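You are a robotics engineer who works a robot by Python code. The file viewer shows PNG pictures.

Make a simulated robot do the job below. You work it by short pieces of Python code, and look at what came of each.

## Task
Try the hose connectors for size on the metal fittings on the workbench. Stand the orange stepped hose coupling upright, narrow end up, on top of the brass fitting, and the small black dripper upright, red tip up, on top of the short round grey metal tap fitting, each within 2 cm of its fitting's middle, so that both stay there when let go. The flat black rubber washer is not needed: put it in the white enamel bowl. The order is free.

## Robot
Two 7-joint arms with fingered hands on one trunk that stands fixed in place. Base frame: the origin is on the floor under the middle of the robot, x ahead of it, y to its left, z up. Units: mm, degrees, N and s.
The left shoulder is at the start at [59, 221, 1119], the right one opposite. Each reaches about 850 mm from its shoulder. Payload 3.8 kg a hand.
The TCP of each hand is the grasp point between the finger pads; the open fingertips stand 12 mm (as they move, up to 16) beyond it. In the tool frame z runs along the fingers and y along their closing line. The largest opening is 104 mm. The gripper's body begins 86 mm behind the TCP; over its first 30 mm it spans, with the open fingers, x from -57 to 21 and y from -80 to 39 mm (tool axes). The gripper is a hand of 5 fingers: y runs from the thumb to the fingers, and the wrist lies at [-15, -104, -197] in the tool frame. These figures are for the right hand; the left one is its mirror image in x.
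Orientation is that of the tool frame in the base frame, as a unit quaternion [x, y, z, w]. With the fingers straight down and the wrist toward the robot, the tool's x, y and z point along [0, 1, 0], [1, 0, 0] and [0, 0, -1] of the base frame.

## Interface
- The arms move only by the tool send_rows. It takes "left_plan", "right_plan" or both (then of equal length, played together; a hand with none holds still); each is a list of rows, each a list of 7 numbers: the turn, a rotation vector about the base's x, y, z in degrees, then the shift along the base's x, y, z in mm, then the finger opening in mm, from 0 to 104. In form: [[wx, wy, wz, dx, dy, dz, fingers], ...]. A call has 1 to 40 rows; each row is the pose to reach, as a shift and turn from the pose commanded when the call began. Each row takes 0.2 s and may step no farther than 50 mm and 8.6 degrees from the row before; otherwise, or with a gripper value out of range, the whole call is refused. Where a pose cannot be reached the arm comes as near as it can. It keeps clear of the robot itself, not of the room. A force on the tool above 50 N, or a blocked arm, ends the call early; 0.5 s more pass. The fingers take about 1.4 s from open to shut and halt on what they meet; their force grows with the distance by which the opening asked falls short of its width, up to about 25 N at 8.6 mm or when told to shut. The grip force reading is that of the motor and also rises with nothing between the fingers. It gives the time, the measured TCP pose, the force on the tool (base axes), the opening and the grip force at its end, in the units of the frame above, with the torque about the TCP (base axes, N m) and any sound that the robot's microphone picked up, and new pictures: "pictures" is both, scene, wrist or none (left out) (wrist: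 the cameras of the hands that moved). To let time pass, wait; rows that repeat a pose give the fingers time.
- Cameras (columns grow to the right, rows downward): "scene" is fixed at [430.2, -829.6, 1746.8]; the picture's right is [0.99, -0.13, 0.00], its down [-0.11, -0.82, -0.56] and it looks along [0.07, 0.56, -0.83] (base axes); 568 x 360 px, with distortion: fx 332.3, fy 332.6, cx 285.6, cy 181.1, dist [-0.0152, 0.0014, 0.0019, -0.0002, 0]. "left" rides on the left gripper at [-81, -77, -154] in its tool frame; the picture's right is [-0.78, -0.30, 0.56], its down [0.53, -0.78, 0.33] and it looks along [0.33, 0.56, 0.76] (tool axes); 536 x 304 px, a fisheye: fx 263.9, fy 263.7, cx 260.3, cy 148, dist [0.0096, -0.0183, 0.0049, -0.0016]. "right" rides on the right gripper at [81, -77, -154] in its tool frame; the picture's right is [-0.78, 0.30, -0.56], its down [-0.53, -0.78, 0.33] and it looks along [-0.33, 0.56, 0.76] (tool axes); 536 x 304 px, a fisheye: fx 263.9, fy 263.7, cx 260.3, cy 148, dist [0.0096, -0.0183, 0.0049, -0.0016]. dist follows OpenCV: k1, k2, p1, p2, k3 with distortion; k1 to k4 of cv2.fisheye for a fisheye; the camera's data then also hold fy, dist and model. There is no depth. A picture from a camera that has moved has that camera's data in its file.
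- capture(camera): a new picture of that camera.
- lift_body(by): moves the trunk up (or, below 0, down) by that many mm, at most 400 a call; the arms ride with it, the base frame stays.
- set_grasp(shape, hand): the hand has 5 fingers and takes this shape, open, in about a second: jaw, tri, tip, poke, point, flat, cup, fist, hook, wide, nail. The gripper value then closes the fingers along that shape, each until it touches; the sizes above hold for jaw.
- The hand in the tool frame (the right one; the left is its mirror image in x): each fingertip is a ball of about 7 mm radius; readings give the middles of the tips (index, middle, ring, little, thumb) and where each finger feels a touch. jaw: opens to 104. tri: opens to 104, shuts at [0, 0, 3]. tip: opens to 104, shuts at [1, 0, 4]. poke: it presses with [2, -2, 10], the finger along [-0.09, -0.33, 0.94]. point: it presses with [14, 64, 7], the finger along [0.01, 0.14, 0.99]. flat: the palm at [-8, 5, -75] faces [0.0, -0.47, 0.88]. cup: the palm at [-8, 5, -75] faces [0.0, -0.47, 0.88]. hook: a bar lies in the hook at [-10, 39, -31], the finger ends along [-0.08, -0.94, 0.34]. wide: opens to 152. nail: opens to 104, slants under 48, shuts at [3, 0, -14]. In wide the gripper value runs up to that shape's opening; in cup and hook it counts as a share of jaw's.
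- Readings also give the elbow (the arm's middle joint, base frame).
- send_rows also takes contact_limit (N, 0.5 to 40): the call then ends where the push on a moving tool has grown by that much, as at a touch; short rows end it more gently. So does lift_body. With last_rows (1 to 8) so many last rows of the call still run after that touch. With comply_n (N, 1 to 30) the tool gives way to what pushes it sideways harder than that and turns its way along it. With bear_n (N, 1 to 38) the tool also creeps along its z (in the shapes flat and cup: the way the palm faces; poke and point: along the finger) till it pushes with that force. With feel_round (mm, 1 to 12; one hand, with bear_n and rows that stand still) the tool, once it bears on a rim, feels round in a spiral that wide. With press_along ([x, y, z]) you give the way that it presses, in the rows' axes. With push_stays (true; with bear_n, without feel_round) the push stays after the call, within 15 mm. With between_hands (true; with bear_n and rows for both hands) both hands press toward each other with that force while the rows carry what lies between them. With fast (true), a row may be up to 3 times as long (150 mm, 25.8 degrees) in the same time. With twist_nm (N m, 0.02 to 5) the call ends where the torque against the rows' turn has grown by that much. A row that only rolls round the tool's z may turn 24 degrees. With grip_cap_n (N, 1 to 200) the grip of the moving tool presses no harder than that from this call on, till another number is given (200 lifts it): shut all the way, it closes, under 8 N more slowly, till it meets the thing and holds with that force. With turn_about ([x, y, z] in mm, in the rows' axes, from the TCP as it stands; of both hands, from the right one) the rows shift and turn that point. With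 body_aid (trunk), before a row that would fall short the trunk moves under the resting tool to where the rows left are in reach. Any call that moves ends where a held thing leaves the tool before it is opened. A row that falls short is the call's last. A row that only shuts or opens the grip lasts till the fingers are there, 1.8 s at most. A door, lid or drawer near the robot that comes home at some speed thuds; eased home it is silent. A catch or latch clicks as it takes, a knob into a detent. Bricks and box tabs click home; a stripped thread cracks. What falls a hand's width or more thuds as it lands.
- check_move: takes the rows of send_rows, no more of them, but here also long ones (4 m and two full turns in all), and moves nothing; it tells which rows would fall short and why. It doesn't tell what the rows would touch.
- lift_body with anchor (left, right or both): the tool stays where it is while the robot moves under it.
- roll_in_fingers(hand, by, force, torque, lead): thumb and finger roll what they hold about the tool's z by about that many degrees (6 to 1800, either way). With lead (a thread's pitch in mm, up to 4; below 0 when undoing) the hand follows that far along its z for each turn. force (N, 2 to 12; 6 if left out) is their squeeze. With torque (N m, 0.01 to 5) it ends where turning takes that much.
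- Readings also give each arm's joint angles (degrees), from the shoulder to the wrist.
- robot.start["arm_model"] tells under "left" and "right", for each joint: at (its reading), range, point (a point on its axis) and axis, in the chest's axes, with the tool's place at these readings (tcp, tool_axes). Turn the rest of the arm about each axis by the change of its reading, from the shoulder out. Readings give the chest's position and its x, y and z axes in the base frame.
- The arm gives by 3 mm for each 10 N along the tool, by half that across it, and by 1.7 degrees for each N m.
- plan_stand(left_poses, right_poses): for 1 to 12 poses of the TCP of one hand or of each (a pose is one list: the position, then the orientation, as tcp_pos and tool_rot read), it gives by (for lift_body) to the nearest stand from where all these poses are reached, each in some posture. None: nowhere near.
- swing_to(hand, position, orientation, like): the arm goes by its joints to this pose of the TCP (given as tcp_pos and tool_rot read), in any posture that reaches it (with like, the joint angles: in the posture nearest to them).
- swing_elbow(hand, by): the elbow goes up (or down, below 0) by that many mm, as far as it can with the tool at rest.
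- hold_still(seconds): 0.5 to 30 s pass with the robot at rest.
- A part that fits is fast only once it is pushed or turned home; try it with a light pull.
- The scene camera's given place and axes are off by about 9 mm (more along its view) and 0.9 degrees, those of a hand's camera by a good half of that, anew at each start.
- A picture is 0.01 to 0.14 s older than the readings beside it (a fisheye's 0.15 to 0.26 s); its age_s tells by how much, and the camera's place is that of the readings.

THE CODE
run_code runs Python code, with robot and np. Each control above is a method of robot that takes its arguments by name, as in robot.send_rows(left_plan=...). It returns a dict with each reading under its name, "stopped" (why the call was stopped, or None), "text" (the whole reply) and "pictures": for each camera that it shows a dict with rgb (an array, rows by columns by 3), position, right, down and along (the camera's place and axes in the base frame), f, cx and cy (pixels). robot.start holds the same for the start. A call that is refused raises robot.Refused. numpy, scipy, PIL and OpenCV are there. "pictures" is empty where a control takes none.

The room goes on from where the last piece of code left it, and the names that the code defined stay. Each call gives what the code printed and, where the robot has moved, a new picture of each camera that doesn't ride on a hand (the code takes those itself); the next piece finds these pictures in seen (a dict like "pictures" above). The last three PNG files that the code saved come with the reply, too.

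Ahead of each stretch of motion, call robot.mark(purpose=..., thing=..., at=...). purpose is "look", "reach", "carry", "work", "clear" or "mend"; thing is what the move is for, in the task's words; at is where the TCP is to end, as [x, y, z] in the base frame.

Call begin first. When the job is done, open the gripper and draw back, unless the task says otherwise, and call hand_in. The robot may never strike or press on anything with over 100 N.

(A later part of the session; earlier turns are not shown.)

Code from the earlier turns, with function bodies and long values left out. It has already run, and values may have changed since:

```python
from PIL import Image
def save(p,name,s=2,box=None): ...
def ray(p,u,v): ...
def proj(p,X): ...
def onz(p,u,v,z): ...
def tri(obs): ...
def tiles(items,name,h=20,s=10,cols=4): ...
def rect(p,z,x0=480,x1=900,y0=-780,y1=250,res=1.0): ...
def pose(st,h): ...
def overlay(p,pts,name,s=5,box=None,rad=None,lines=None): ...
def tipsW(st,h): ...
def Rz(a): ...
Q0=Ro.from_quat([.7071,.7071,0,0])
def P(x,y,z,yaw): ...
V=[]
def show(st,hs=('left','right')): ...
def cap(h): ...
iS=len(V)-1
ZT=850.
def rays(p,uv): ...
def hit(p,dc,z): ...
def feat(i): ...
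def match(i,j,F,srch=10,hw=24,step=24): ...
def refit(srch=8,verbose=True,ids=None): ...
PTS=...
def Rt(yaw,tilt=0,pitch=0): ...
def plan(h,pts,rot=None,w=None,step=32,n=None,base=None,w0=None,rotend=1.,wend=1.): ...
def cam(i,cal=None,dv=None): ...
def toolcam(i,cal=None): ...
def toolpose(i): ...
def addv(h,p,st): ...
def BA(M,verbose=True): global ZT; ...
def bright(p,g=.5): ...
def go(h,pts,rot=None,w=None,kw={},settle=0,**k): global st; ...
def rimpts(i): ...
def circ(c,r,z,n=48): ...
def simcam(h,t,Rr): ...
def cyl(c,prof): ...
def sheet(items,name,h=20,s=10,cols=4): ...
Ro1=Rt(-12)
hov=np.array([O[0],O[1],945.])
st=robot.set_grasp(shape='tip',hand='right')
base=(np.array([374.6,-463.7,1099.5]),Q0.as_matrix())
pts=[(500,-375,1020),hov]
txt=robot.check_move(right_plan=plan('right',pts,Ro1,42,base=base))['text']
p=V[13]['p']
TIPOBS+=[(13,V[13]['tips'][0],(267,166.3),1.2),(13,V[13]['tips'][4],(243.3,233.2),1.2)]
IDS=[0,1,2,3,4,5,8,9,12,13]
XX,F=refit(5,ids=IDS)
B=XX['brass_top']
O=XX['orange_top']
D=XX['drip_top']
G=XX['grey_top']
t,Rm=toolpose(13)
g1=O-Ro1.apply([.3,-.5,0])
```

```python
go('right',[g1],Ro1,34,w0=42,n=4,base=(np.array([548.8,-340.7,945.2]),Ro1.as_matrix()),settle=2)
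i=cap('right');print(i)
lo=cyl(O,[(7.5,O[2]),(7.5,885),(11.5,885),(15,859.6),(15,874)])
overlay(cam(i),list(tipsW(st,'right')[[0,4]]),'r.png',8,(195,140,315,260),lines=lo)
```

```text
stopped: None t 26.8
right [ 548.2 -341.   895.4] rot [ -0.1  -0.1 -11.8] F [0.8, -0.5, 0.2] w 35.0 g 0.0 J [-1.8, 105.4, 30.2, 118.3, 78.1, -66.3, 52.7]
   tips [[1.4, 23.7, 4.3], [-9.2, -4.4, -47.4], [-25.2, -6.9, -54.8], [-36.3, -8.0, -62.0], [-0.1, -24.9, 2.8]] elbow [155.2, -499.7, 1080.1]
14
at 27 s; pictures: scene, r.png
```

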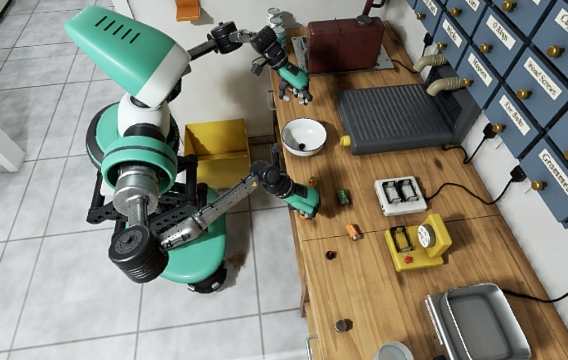

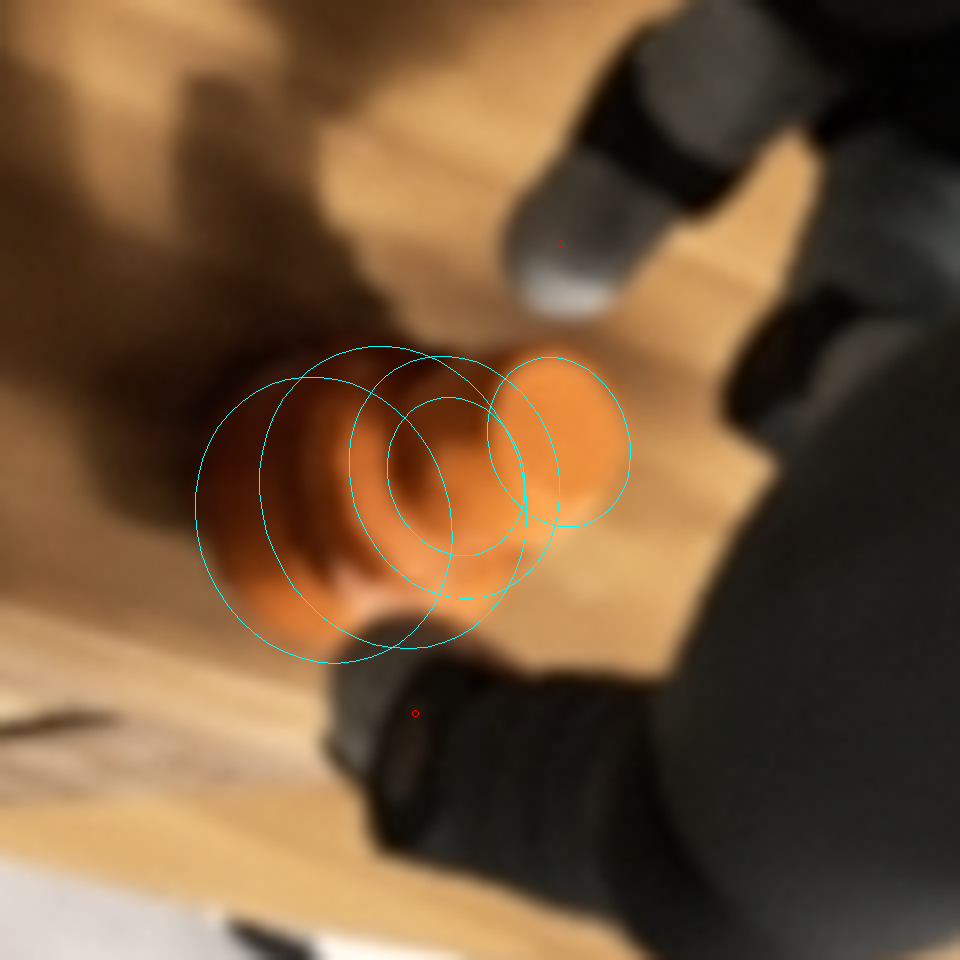

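```python
t,Rm=toolpose(14); print(t)
Xo=onz(toolcam(14),264.0,192.9,t[2]-O[2]); print(Xo)
d=Rm@np.r_[Xo[:2]-[.7,-.5],0]; print(d)
d=np.clip(d,-2,2)
rows=[[0,0,0,d[0],d[1],0.5,26],[0,0,0,d[0],d[1],0.5,0]]+[[0,0,0,d[0],d[1],0.5,0]]*5
st=robot.send_rows(right_plan=[[float(a) for a in r] for r in rows],grip_cap_n=6); show(st,('right',))
i=cap('right');print(i)
overlay(cam(i),list(tipsW(st,'right')[[0,4]]),'r.png',8,(195,140,315,260),lines=lo)
```

```text
[ 548.5 -340.5  895.6]
[ 0.6  0.8 -6.3]
[ 1.3 -0.4  0. ]
stopped: None t 29.4
right [ 549.2 -341.9  896.8] rot [ -0.1  -0.1 -11.8] F [0.3, -0.8, 0.8] w 12.1 g 5.9 J [-2.0, 105.8, 30.3, 117.9, 78.3, -66.1, 52.6]
   tips [[1.3, 13.1, 4.3], [-7.6, -2.8, -57.9], [-25.3, -5.4, -64.8], [-37.2, -5.3, -69.8], [0.1, -15.1, 3.1]] elbow [158.5, -496.8, 1081.3]
  >> right_touch: [[0.6, 8.6, 4.2], -, -, -, [-0.2, -9.5, 1.1]]
15
at 29 s; pictures: scene, r.png
```

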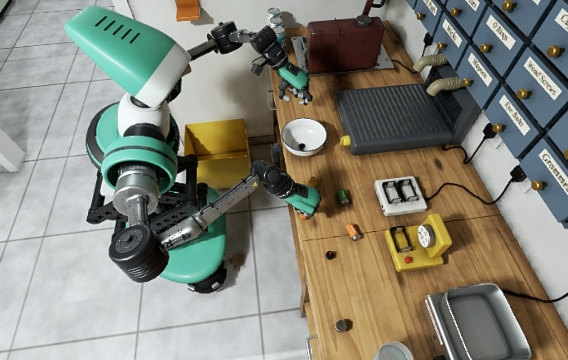

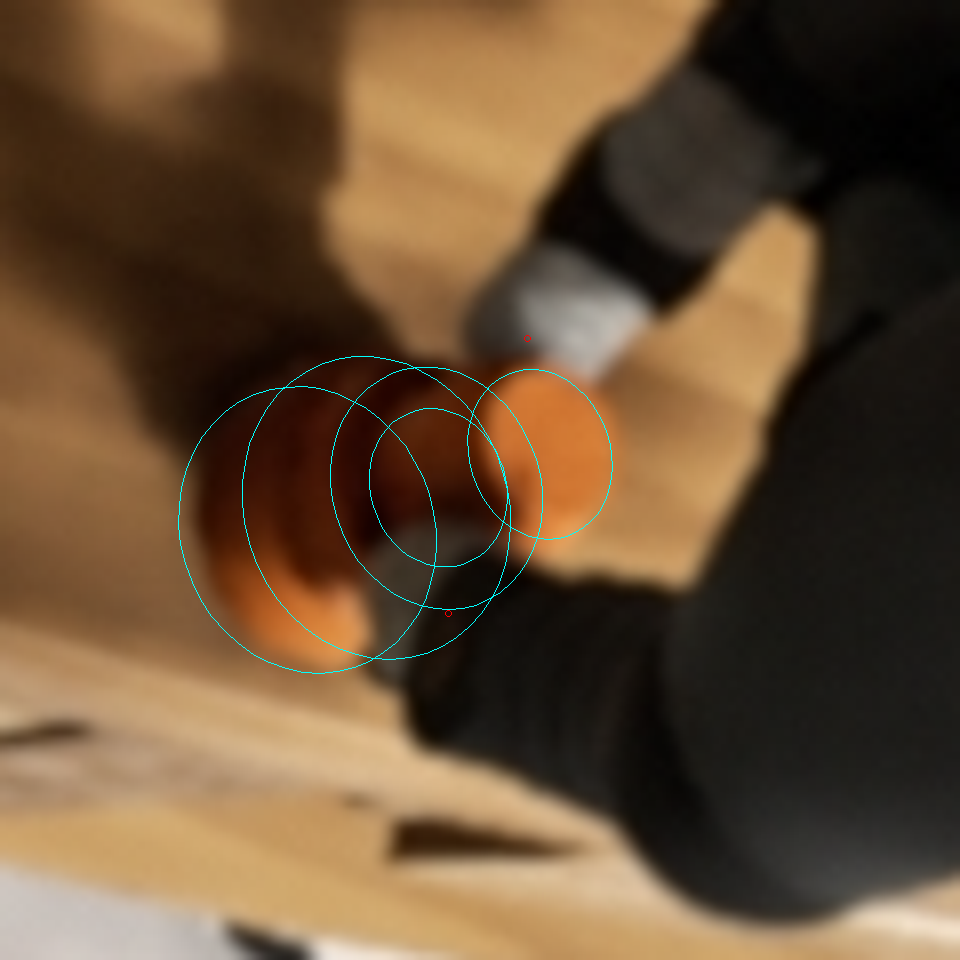

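```python
tg=np.array([549.5,-341.3,896.7]); off=tg-np.array([O[0],O[1],859.6]); print(off)
h1=np.array([B[0]+.8,B[1]-.3,B[2]+37.1+15])
robot.mark(purpose='carry',thing='orange stepped hose coupling',at=[float(h1[0]),float(h1[1]),float(h1[2]-15)])
go('right',[tg+[1,2,25],(568,-298,955),(h1[0]-4,h1[1]-10,955),h1],Ro1,0,w0=0,step=24,base=(tg,Ro1.as_matrix()),settle=2)
i=cap('right');j=cap('left');print(i,j)
def ocyl(t,Rm,c,ax=np.array([0,0,1.])):
    out=[]
    for r,z in [(7.3,-5.3),(11.5,12),(14.3,37),(14.3,23)]:
        q=circ([0,0],r,0)+np.array(c)+ax*z; out.append(q@Rm.T+t)
    return out
t,Rm=toolpose(i); print(t)
ls=ocyl(t,Rm,[.5,-.6,0])+cyl(B,[(9.5,B[2])])
Sx=robot.capture(camera='scene')['pictures']['scene']; cs=cam(iS); cs['rgb']=Sx['rgb']
sheet([(cam(i),B+[0,0,25],ls),(cam(j),B+[0,0,15],ls),(cs,B+[0,0,20],ls),(bright(cam(i),.7),B+[0,0,25],[]),(bright(cam(j),.7),B+[0,0,15],[]),(cs,B+[0,0,20],[])],'t.png',h=42,s=6,cols=3)
```

```text
[ 1.2 -0.6 37.1]
stopped: None t 31.9
right [ 597.6 -232.9  945.5] rot [ -0.2  -0.2 -11.8] F [-0.1, -1.4, -1.0] w 13.2 g 6.3 J [-11.7, 132.4, 41.8, 107.7, 91.7, -62.1, 63.5]
   tips [[1.3, 13.1, 4.3], [-8.1, -2.2, -59.1], [-24.7, -3.7, -66.3], [-36.5, -5.2, -70.4], [0.9, -15.3, 2.9]] elbow [229.3, -423.6, 1173.1]
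  >> right_touch: [[1.3, 9.4, 3.9], -, -, -, [-0.2, -10.6, 2.4]]
16 17
[ 598.4 -232.7  946. ]
at 32 s; pictures: scene, t.png
```

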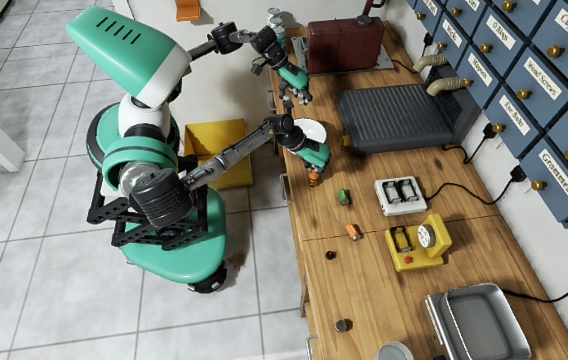

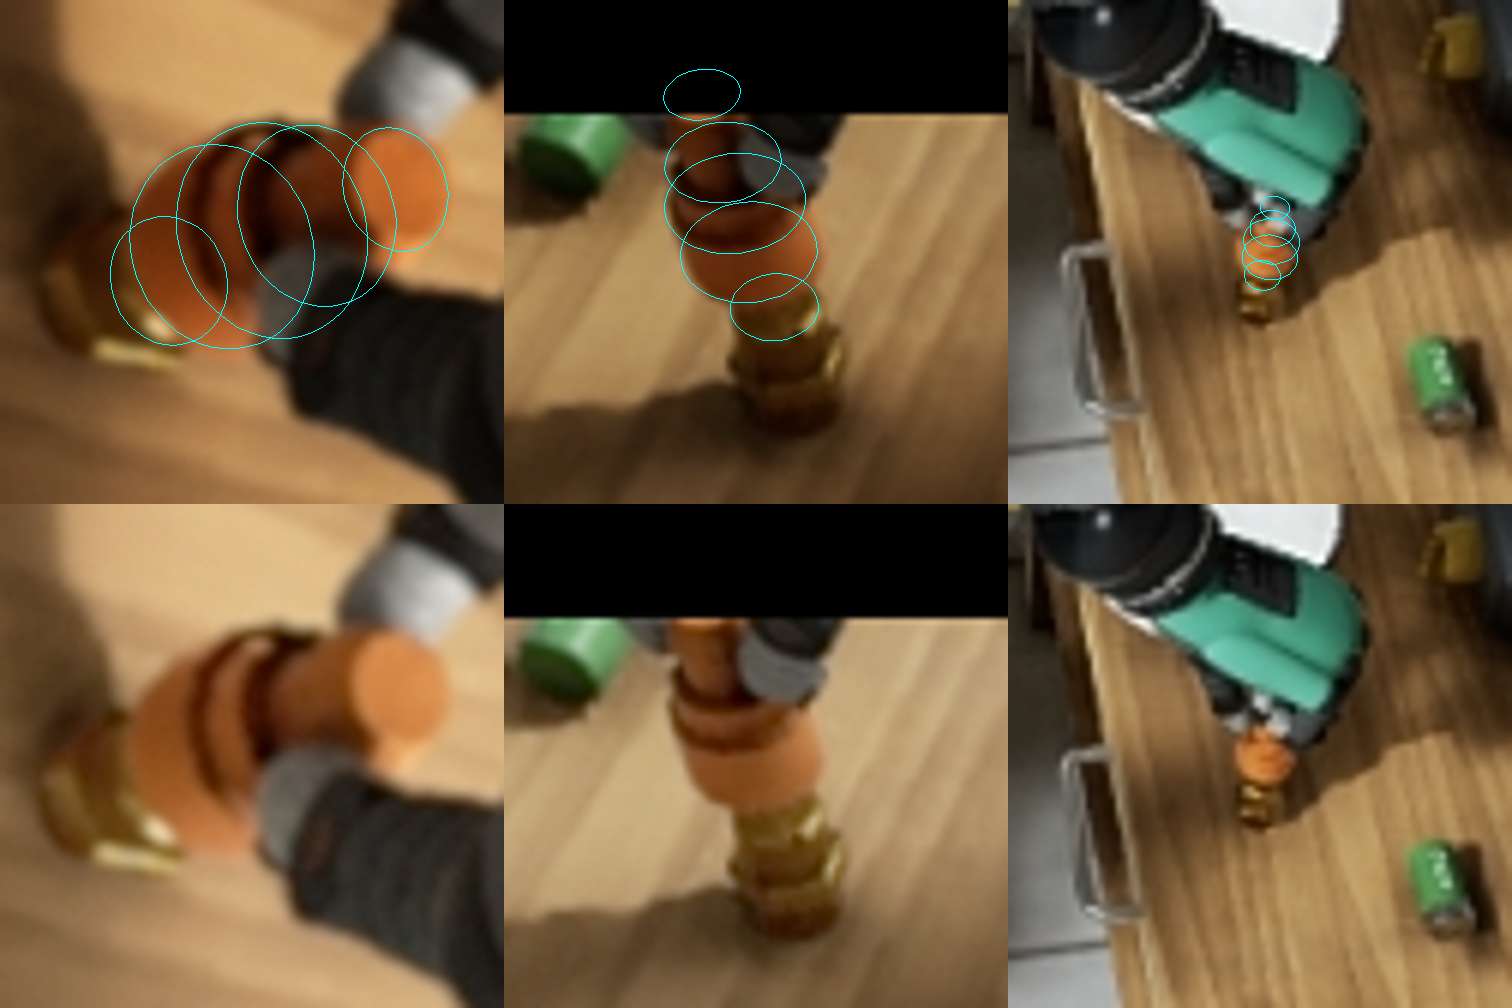

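```python
rows=[[0,0,0,-1.2,0,-z,0] for z in (4,8,11,12.5,13.7,14.7,15.7,16.7,17.7,18.5)]
st=robot.send_rows(right_plan=rows,contact_limit=2); show(st,('right',))
i=cap('right');j=cap('left');print(i,j)
t,Rm=toolpose(i); print(t)
ls=ocyl(t,Rm,[.5,-.6,0])+cyl(B,[(9.5,B[2])])
Sx=robot.capture(camera='scene')['pictures']['scene']; cs=cam(iS); cs['rgb']=Sx['rgb']
sheet([(cam(i),B+[0,0,15],ls),(cam(j),B+[0,0,5],ls),(cs,B+[0,0,10],ls),(bright(cam(i),.7),B+[0,0,15],[]),(bright(cam(j),.7),B+[0,0,5],[]),(cs,B+[0,0,10],[])],'t.png',h=36,s=7,cols=3)
```

```text
stopped: stopped in row 10 (right hand): the force on the tool changed by as much as was asked; the commanded pose now lies on the row's line, as far along as the tool got t 34.5
right [ 595.3 -232.   929.3] rot [ -0.2  -0.2 -11.8] F [-0.6, -0.9, 2.1] w 13.2 g 5.6 J [-12.5, 132.1, 40.7, 109.4, 89.6, -60.7, 65.6]
   tips [[1.3, 13.1, 4.3], [-8.1, -2.2, -59.1], [-24.7, -3.7, -66.3], [-36.5, -5.2, -70.4], [0.9, -15.3, 2.9]] elbow [232.3, -426.0, 1168.7]
  >> right_touch: [[0.1, 8.8, 3.0], -, -, -, [-0.2, -10.2, 1.9]]
18 19
[ 595.1 -231.5  928.6]
at 34 s; pictures: scene, t.png
```

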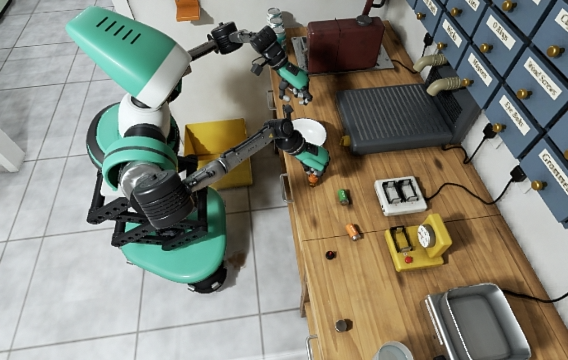

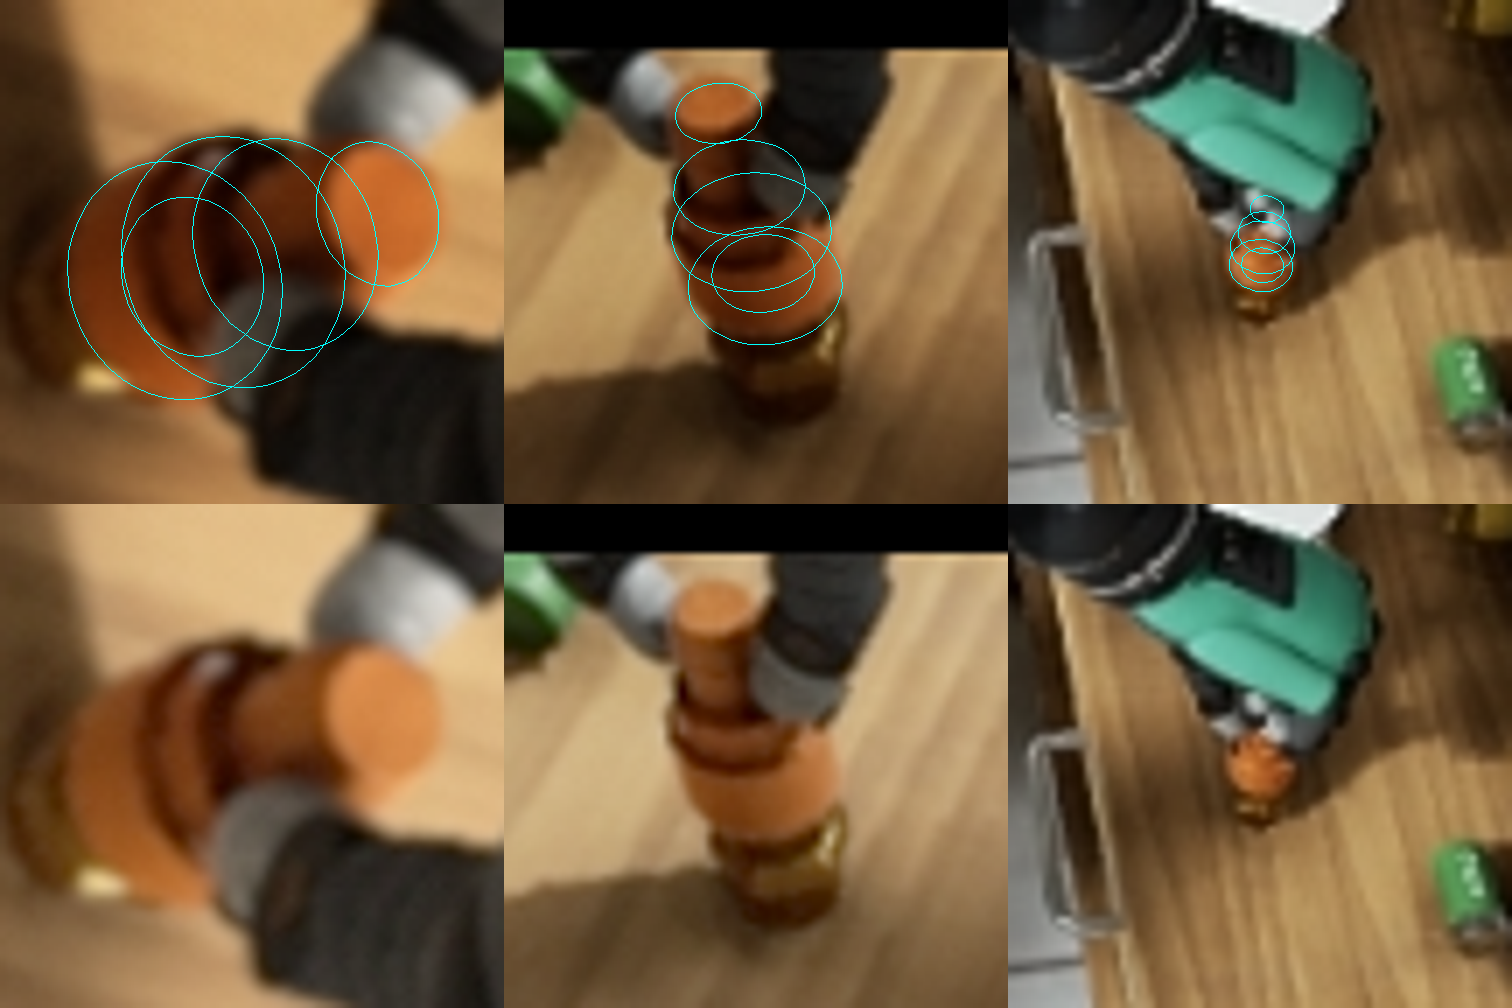

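```python
robot.mark(purpose='clear',thing='orange stepped hose coupling',at=[595.5,-232,972])
rows=[[0,0,0,0,0,0,18],[0,0,0,0,0,0,40],[0,0,0,0,0,6,42],[0,0,0,0,0,18,42],[0,0,0,0,0,32,42],[0,0,0,0,0,43,42]]
st=robot.send_rows(right_plan=rows); show(st,('right',))
pr=robot.capture(camera='right')['pictures']['right']; pl=robot.capture(camera='left')['pictures']['left']
cl=cam(12); cl['rgb']=pl['rgb']; Sx=robot.capture(camera='scene')['pictures']['scene']; cs=cam(iS); cs['rgb']=Sx['rgb']
ls=cyl(B,[(14.3,B[2]),(7.3,B[2]+42.3)])
tiles([(pr,(225,208)),(pl,(398,30)),(Sx,(313,172))],'t.png',h=36,s=7,cols=3)
Rd=Rt(-38); b0=(np.array([595.5,-232,972]),Ro1.as_matrix())
for yaw in (-30,-38,-45):
    Rd=Rt(yaw)
    seq=[(D[0],D[1],915),(D[0],D[1],868),(D[0],D[1],915),(G[0],G[1],915),(G[0],G[1],888),(G[0],G[1],935),(G[0]+8,G[1]-8,915)]
    rv=(Rd*Ro1.inv()).as_rotvec(degrees=True)
    print(yaw,robot.check_move(right_plan=[[float(a) for a in np.r_[rv,np.array(q)-b0[0],42]] for q in seq])['text'])
```

```text
stopped: None t 37.0
right [ 594.9 -230.8  973.8] rot [ -0.2  -0.1 -11.8] F [0.2, 0.0, 0.3] w 40.6 g 0.0 J [-10.0, 133.3, 43.4, 105.4, 95.1, -64.6, 60.8]
   tips [[0.8, 27.5, 4.0], [-9.1, -4.2, -46.4], [-25.3, -7.2, -56.3], [-35.9, -8.2, -62.0], [-0.3, -28.3, 3.2]] elbow [224.6, -419.4, 1177.9]
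-30 every row is in reach
right fingertips at the last pose, as now bent (base frame): [[614.0, -685.0, 912.0], [582.0, -677.0, 963.0], [571.0, -690.0, 972.0], [565.0, -699.0, 978.0], [565.0, -658.0, 913.0]]
-38 every row is in reach
right fingertips at the last pose, as now bent (base frame): [[612.0, -688.0, 912.0], [581.0, -676.0, 963.0], [569.0, -687.0, 972.0], [561.0, -695.0, 978.0], [567.0, -654.0, 913.0]]
-45 every row is in reach
right fingertips at the last pose, as now bent (base frame): [[610.0, -691.0, 912.0], [580.0, -675.0, 963.0], [567.0, -684.0, 972.0], [558.0, -691.0, 978.0], [570.0, -652.0, 913.0]]
at 37 s; pictures: scene, t.png
```

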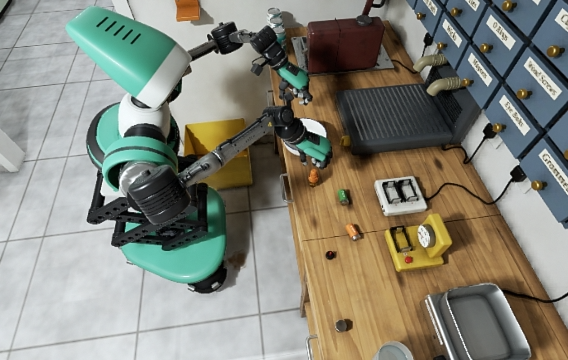

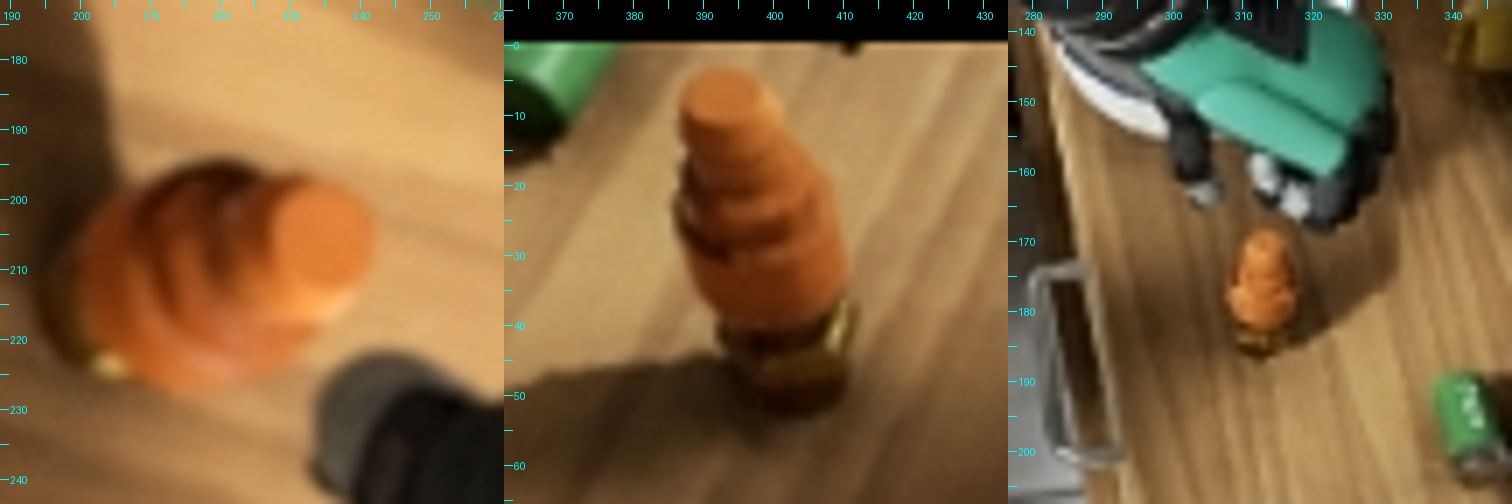

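```python
Rd=Rt(-35); h2=np.array([D[0],D[1],912.])
robot.mark(purpose='reach',thing='small black dripper',at=[float(D[0]),float(D[1]),872])
go('right',[(595,-300,972),(596,-430,945),h2],Rd,40,w0=42,base=(np.array([595.3,-231.5,972.8]),Ro1.as_matrix()),settle=2)
i=cap('right');print(i);save(V[i]['p'],'r.png',3)
print(proj(cam(i),[D,G]))
tiles([(bright(V[i]['p'],.7),proj(cam(i),D-[0,0,8]))],'t.png',h=26,s=14,cols=1)
```

```text
stopped: None t 39.7
right [ 597.  -477.2  911.1] rot [  0.3   0.2 -34.7] F [-0.2, -0.9, 0.0] w 40.6 g 0.0 J [-5.2, 112.9, 26.7, 94.3, 81.4, -66.0, 55.5]
   tips [[0.8, 27.5, 4.0], [-9.1, -4.2, -46.4], [-25.3, -7.2, -56.3], [-35.9, -8.2, -62.0], [-0.3, -28.3, 3.2]] elbow [177.7, -484.6, 1104.7]
20
[[237.9 203. ]
 [369.2 192.5]]
at 40 s; pictures: scene, r.png, t.png
```

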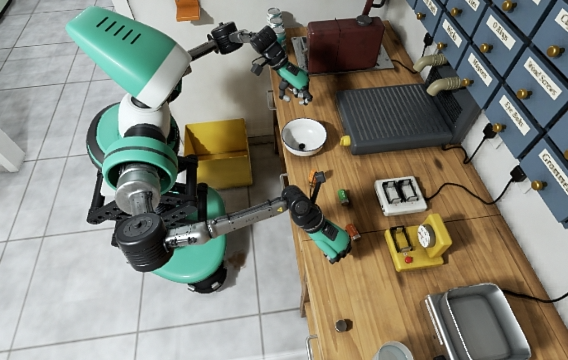

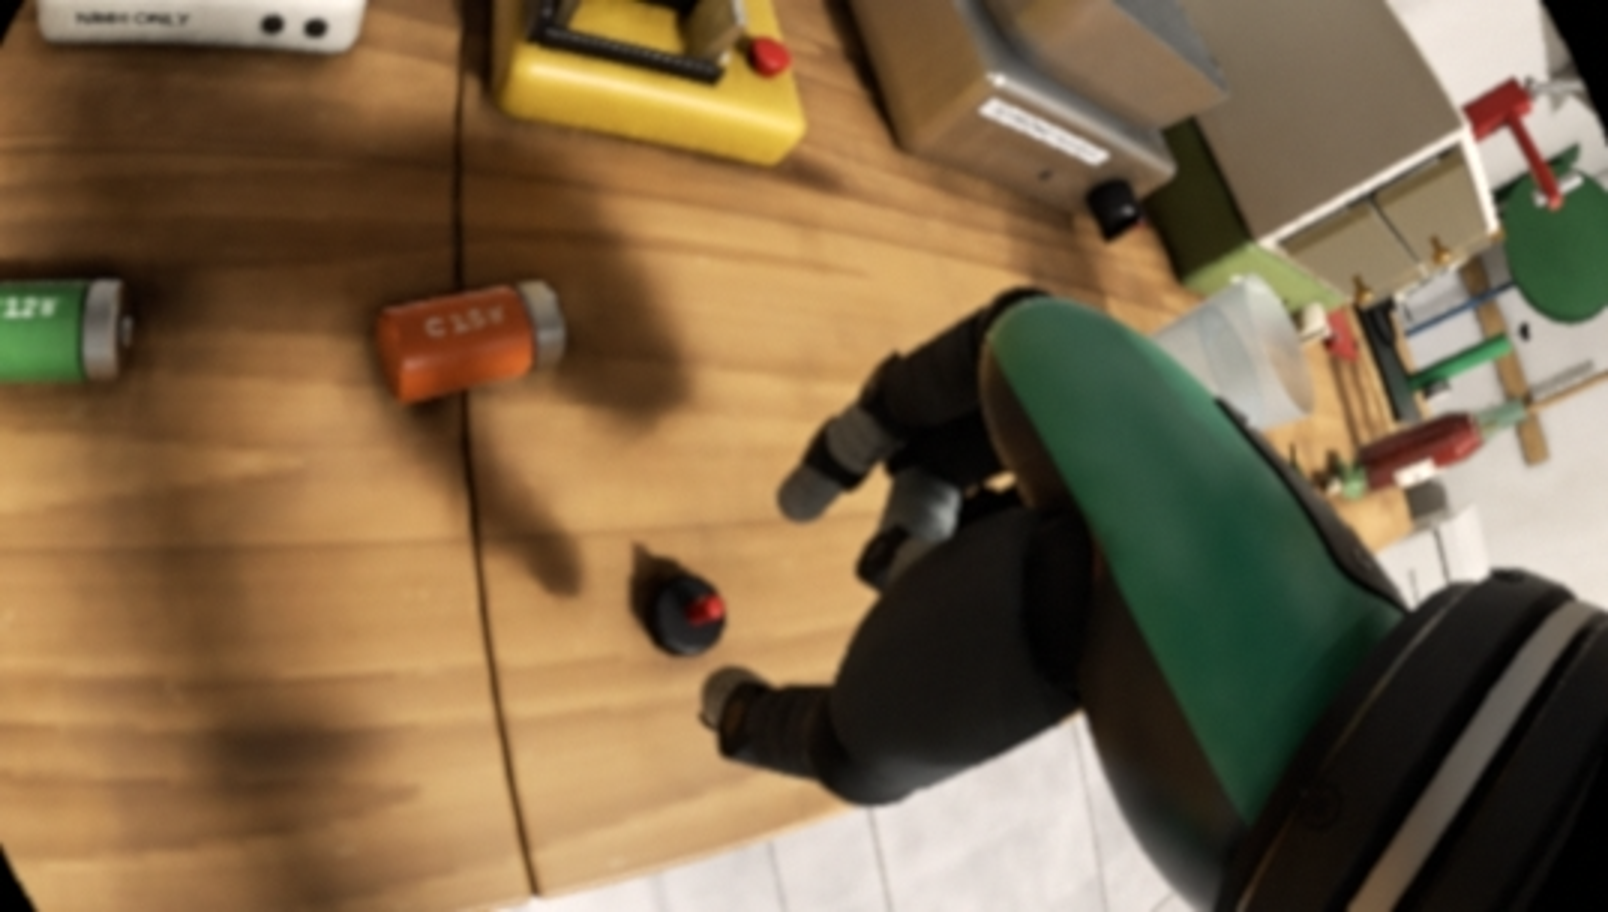

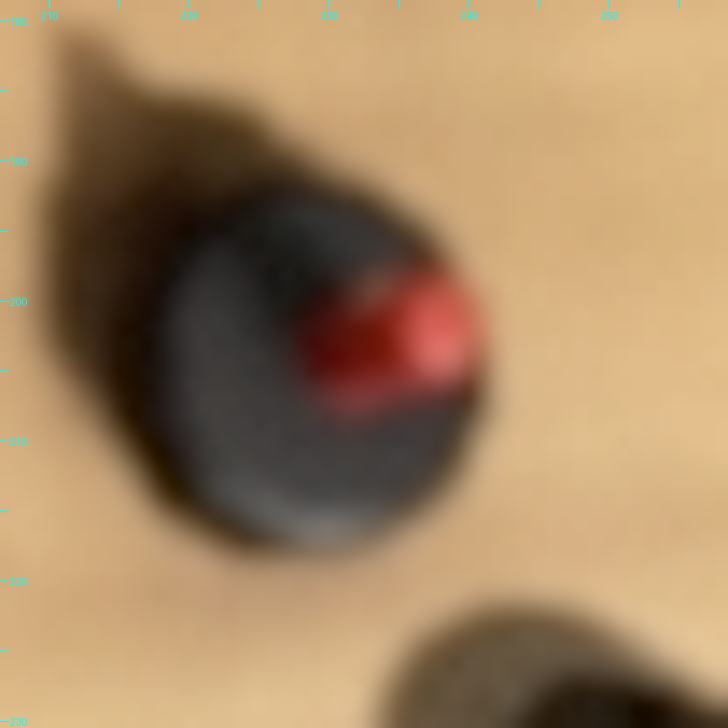

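```python
PTS['drip_top'].append((20,237.7,202.2)); PTS['redbtn'].append((20,256.3,18.3))
IDS+=[20]
XX,F=refit(5,ids=IDS)
B=XX['brass_top'];D=XX['drip_top'];G=XX['grey_top']
print(toolpose(20)[0])
c=cam(20)
for z in (866,868,870,872): print(z,onz(c,230.2,204.5,z))
ld=cyl(D,[(2.5,D[2]),(11,859.6),(11,869.5)])
lg=cyl(G,[(14,G[2]),(14,859.6)])
sheet([(bright(cam(k),.6),D-[0,0,10],ld) for k in (20,0,3)]+[(cam(k),G-[0,0,10],lg) for k in (1,3,iS)],'t.png',h=20,s=12,cols=3)
print('beaker rim',[ (z,onz(cam(iS),393,357,z)) for z in (920,940,960)], onz(cam(1),301,178,ZT))
```

```text
left [-0.4, 5.59, 6.85, -0.43, 0.1, 0.02] sd [0.55, 0.58, 0.76, 0.11, 0.1, 0.1]
right [2.45, 0.22, 2.23, -0.14, -0.56, -0.06] sd [0.54, 0.59, 0.79, 0.11, 0.1, 0.09]
scene [-4.71, -14.35, 7.61, 0.2, 0.22, 0.67] sd [3.44, 2.46, 2.13, 0.12, 0.19, 0.15]
ZT 859.2 sd 0.6 pairs 44 med 0.1642914733249539
tips [[-0.3, 0.1], [-0.4, -0.6], [0.4, 0.4], [0.1, -0.7], [-0.3, 0.1], [-1.0, -0.5], [-0.6, 0.4], [0.0, -0.6], [1.6, 1.0], [-0.1, -0.1], [0.2, -0.7], [0.0, 0.6]]
dv {0: [-0.5, 0.1, 0.3], 1: [-1.1, -0.2, 0.7], 2: [1.5, 0.2, -2.1], 3: [1.1, 0.1, -1.2], 5: [-0.4, -0.2, 1.6], 6: [0.0, -0.0, 0.0], 7: [0.0, -0.0, -0.0], 8: [-0.9, -0.6, 0.7], 9: [-0.1, 1.2, -0.2], 10: [-0.0, -0.0, -0.0], 11: [-0.0, 0.0, -0.0], 12: [0.8, -0.1, 0.1], 13: [-0.2, -0.2, 0.6], 14: [0.0, -0.0, -0.0], 15: [-0.0, -0.0, -0.0], 16: [0.0, -0.0, -0.0], 17: [0.0, 0.0, 0.0], 18: [-0.0, -0.0, 0.0], 19: [-0.0, 0.0, -0.0], 20: [-0.1, -0.5, 0.3]}
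brass_top [ 595.5 -232.1  893. ] sd [0.8 0.6 1.1] [[0.0, -0.2], [0.1, 0.9], [-0.2, 0.6], [-0.1, -0.3], [0.1, -0.1], [-0.9, -0.6], [0.1, 0.3]]
orange_top [ 548.5 -340.7  901.9] sd [0.8 0.7 1.2] [[-0.1, 0.1], [0.1, 0.2], [-0.2, 0.2], [0.3, -0.1], [-0.3, -0.1], [0.1, -0.2]]
drip_top [ 597.  -476.2  881.5] sd [0.8 0.9 1.3] [[0.1, 0.4], [0.6, -0.2], [0.6, -0.3], [-0.0, 0.3], [-0.3, 0.3]]
grey_top [ 582.6 -662.9  881.1] sd [1.5 1.3 2. ] [[0.3, 0.1], [-0.3, -0.3], [-0.2, 0.2]]
washer [601.7  72.3 860.9] sd [0.9 0.8 1.1] [[0.0, 0.0], [0.0, -0.2], [-0.4, -0.5], [0.1, -0.0]]
redbtn [ 797.2 -531.4  895.1] sd [1.5 1.1 1.3] [[0.1, -0.1], [0.1, -0.0], [-0.3, 0.2], [-0.1, -0.0], [0.0, -0.1]]
washer2 [661.1 135.5 861.9] sd [1.1 0.9 1.1] [[1.4, 0.3], [-1.0, -0.2]]
[ 596.7 -477.8  911.1]
866 [ 597.5 -477.8  866. ]
868 [ 597.3 -476.7  868. ]
870 [ 597.2 -475.6  870. ]
872 [ 597.  -474.6  872. ]
beaker rim [(920, array([ 675. , -751.9,  920. ])), (940, array([ 669. , -753.3,  940. ])), (960, array([ 663. , -754.8,  960. ]))] [ 648.9 -737.6  859.2]
at 40 s; pictures: t.png
```

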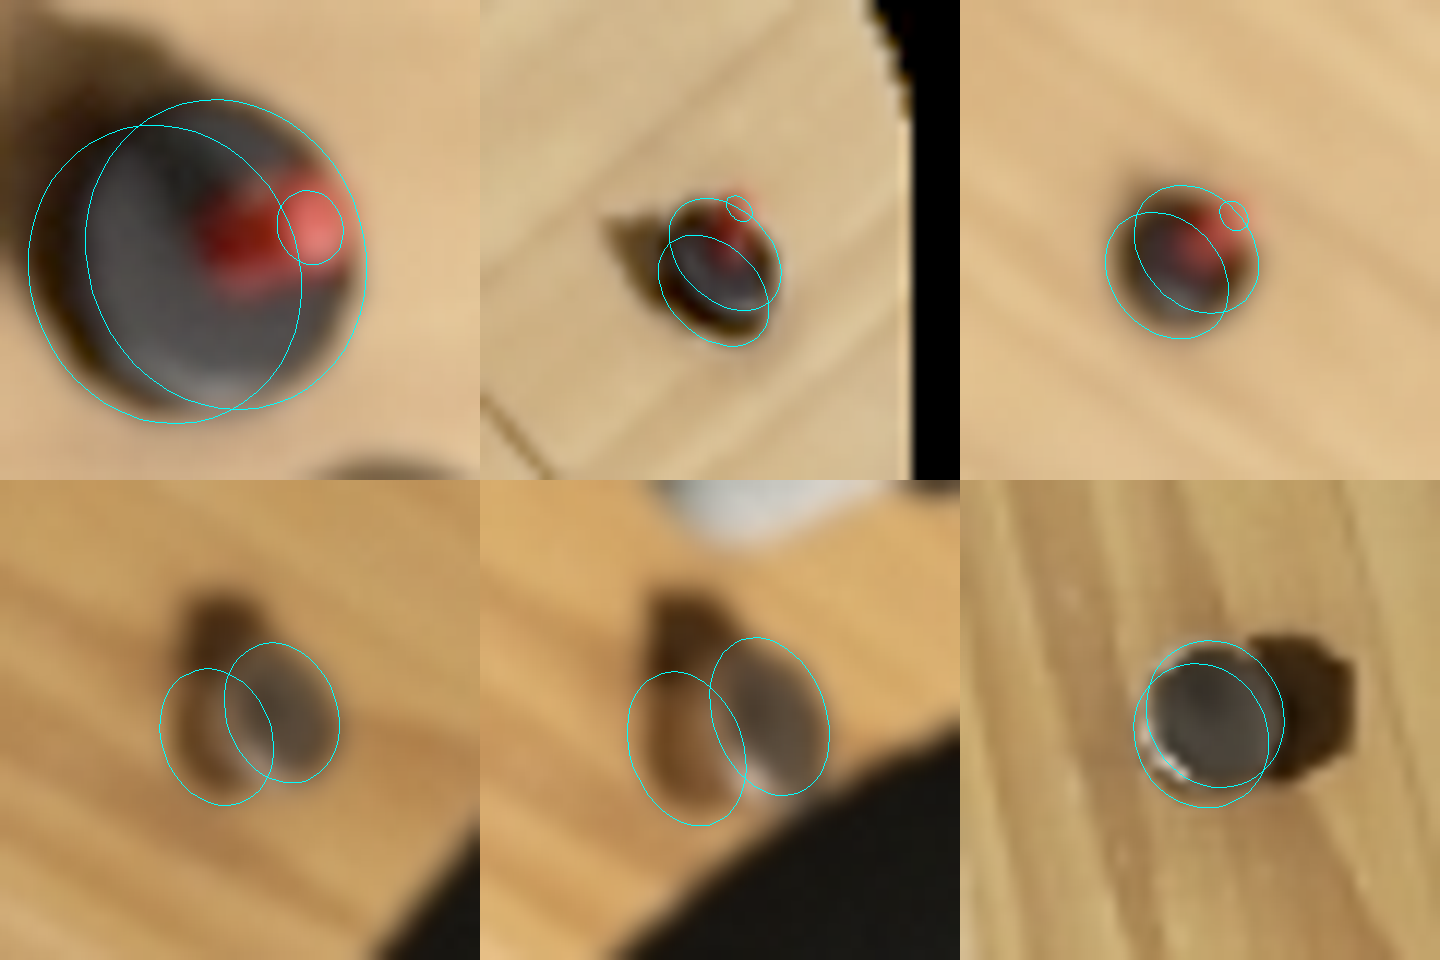

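```python
Rd2=Rt(-35,0,-1.5)
Dc=np.array([597.1,-476.2,866.5]); g2=Dc-Rd2.apply([.6,-.7,3.5])+[0,0,3.5]; print(g2)
go('right',[g2],Rd2,34,w0=40,n=4,base=(np.array([596.7,-476.9,911.4]),Rd.as_matrix()),settle=2)
i=cap('right');print(i)
ld=cyl(Dc,[(2.8,881.5),(10.3,859.4),(10.3,869.4)])
overlay(bright(cam(i),.7),list(tipsW(st,'right')[[0,4]]),'r.png',8,(195,140,315,260),lines=ld)
```

```text
[ 597.3 -477.   873.5]
stopped: None t 41.0
right [ 597.3 -477.   874.7] rot [ -0.2  -1.4 -34.7] F [1.2, 0.6, -0.1] w 36.1 g 0.0 J [-6.8, 110.7, 24.0, 98.1, 75.0, -62.1, 60.8]
   tips [[0.8, 24.1, 4.4], [-8.6, -4.2, -48.2], [-25.3, -7.2, -56.3], [-35.9, -8.2, -62.0], [0.4, -25.2, 3.0]] elbow [177.0, -490.6, 1091.5]
21
at 41 s; pictures: scene, r.png
```

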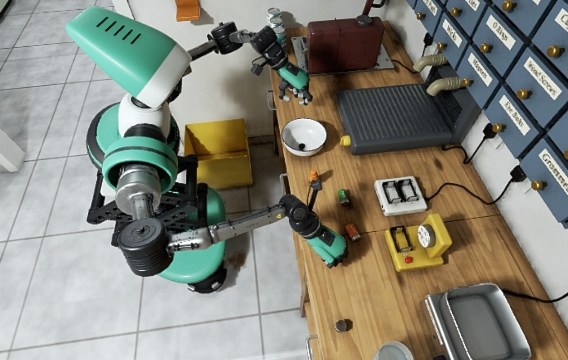

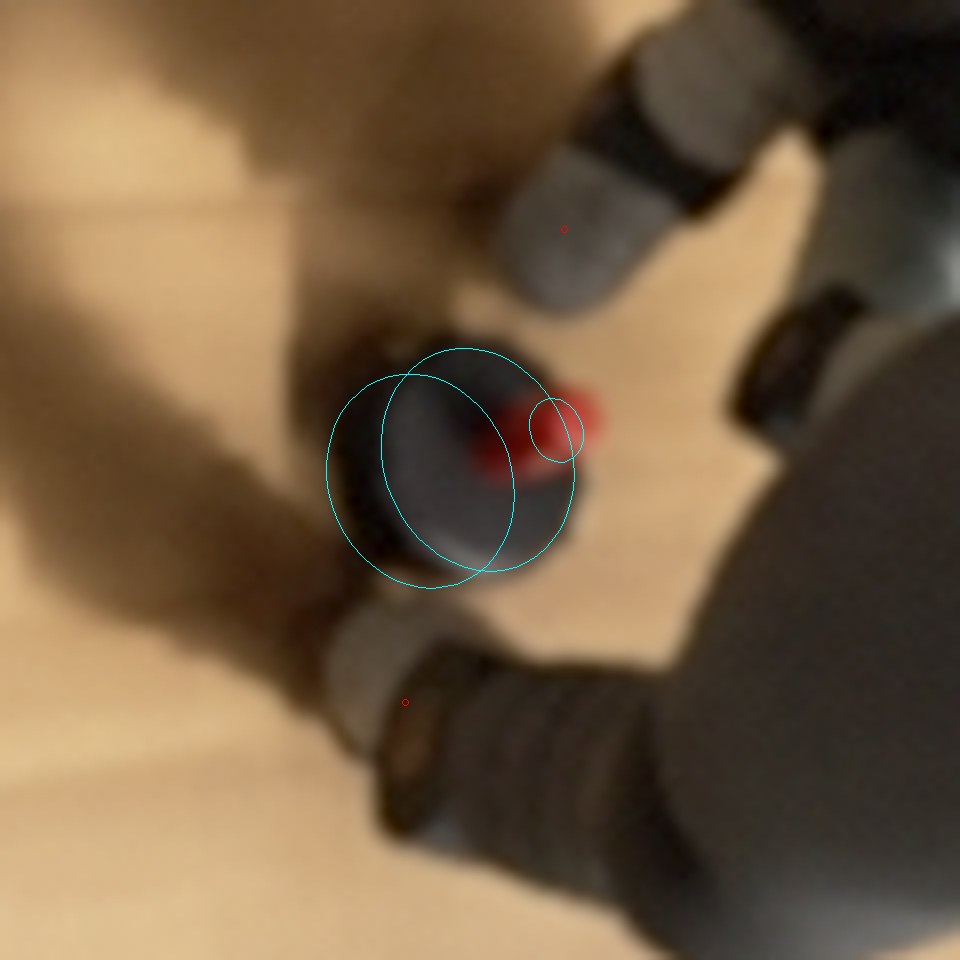

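```python
st=robot.send_rows(right_plan=[[0,0,0,0,0,-2,34]]*3,bear_n=2); show(st,('right',))
if 'right_touch' in st['text'] or st['right_force'][2]>1.2:
    st=robot.send_rows(right_plan=[[0,0,0,0,0,0,0]]*6,bear_n=1.5,grip_cap_n=5); show(st,('right',))
i=cap('right');print(i)
overlay(bright(cam(i),.7),list(tipsW(st,'right')[[0,4]]),'r.png',8,(195,140,315,260),lines=ld)
```

```text
stopped: None t 42.1
right [ 597.5 -474.6  872.7] rot [ -0.2  -1.4 -34.7] F [0.6, 0.7, 2.8] w 33.9 g 0.1 J [-6.9, 110.7, 24.0, 98.1, 75.0, -61.9, 60.9]
   tips [[0.8, 24.1, 4.4], [-9.5, -4.0, -46.7], [-25.3, -7.2, -56.3], [-35.9, -8.2, -62.0], [0.4, -25.2, 3.0]] elbow [177.0, -490.6, 1091.5]
  >> right_touch: [-, -, -, -, [2.4, -27.7, 11.9]]
stopped: None t 44.1
right [ 595.9 -476.8  872.2] rot [ -0.2  -1.4 -34.7] F [2.0, -0.9, 3.5] w 20.9 g 5.2 J [-6.7, 110.4, 23.8, 98.3, 74.7, -62.0, 61.0]
   tips [[0.6, 17.8, 4.7], [-8.2, -3.1, -56.3], [-25.2, -5.8, -63.0], [-36.6, -7.1, -67.3], [-0.1, -17.7, 3.3]] elbow [175.1, -487.7, 1092.6]
  >> right_touch: [[-0.3, 11.6, 4.3], -, -, -, [1.0, -13.8, 4.7]]
22
at 44 s; pictures: scene, r.png
```

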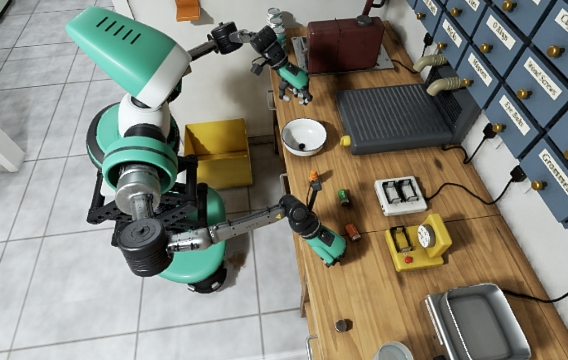

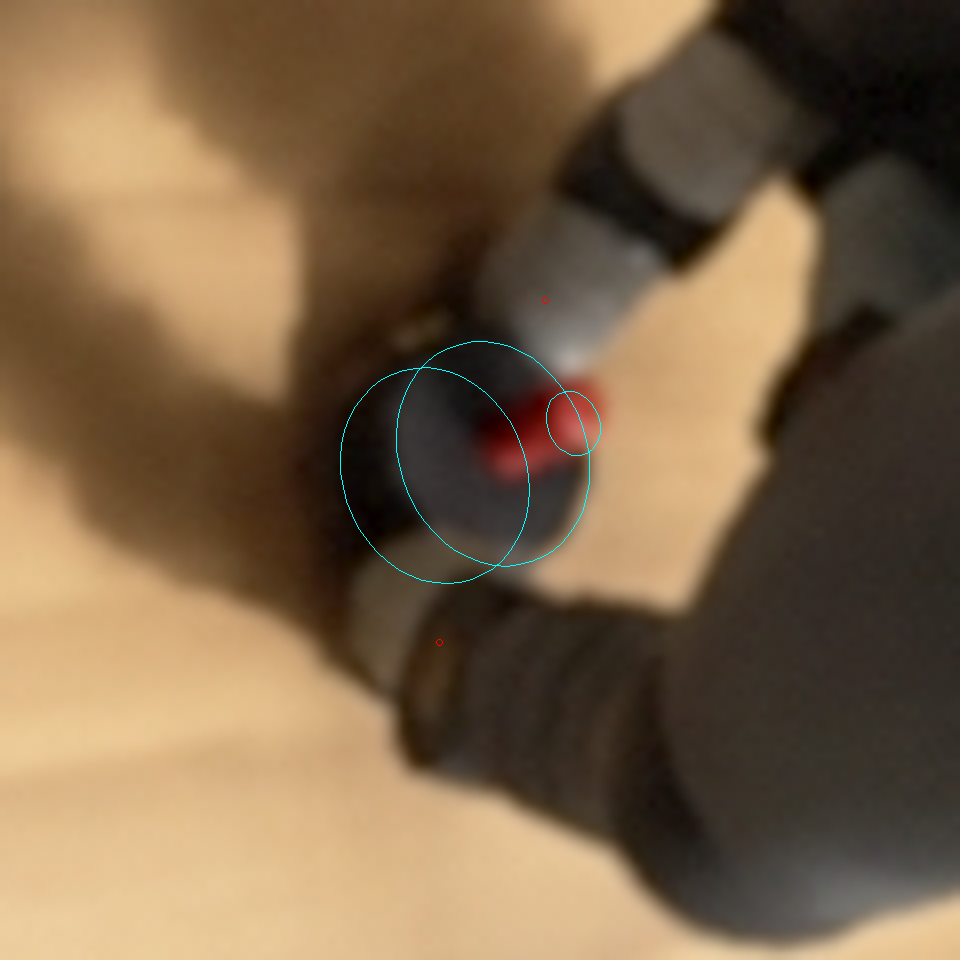

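```python
def beak(c,z,r,rb): return [circ(c,r,z),circ(c,rb,859.4)]
for z in (915,935):
    cc=onz(cam(iS),393.5,360,z); print(z,cc, np.linalg.norm(onz(cam(iS),374,360,z)-cc))
cc=onz(cam(iS),393.5,360,925); lk=beak(cc,925,44,38)
a=overlay(cam(iS),[],None,6,(320,300,430,360),lines=lk); b=overlay(cam(20),[],None,6,(370,80,460,160),lines=lk); c_=overlay(cam(1),[],None,6,(265,140,355,200),lines=lk)
o=Image.new('RGB',(a.width+b.width+c_.width,b.height));o.paste(a,(0,0));o.paste(b,(a.width,0));o.paste(c_,(a.width+b.width,0));o.save('t.png')
robot.mark(purpose='carry',thing='small black dripper',at=[float(G[0]),float(G[1]),894])
st=robot.send_rows(right_plan=[[0,0,0,0,0,z,0] for z in (5,13,22,30)]); show(st,('right',))
i=cap('right');print(i)
save(bright(V[i]['p'],.7),'r.png',6,(195,140,315,260))
```

```text
915 [ 675.6 -757.4  915. ] 43.48725035845482
935 [ 669.7 -758.7  935. ] 42.443898134646325
stopped: None t 45.3
right [ 597.2 -477.1  902.4] rot [ -0.2  -1.4 -34.7] F [0.0, 0.2, -0.2] w 21.0 g 4.8 J [-4.7, 111.8, 25.3, 96.9, 77.8, -64.7, 58.4]
   tips [[0.6, 17.8, 4.7], [-7.4, -1.3, -56.7], [-25.1, -5.7, -64.0], [-37.9, -6.1, -69.2], [-0.1, -17.7, 3.3]] elbow [174.0, -485.2, 1099.8]
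  >> right_touch: [[-0.2, 11.5, 3.4], -, -, -, [0.5, -11.3, 2.9]]
23
at 45 s; pictures: scene, t.png, r.png
```

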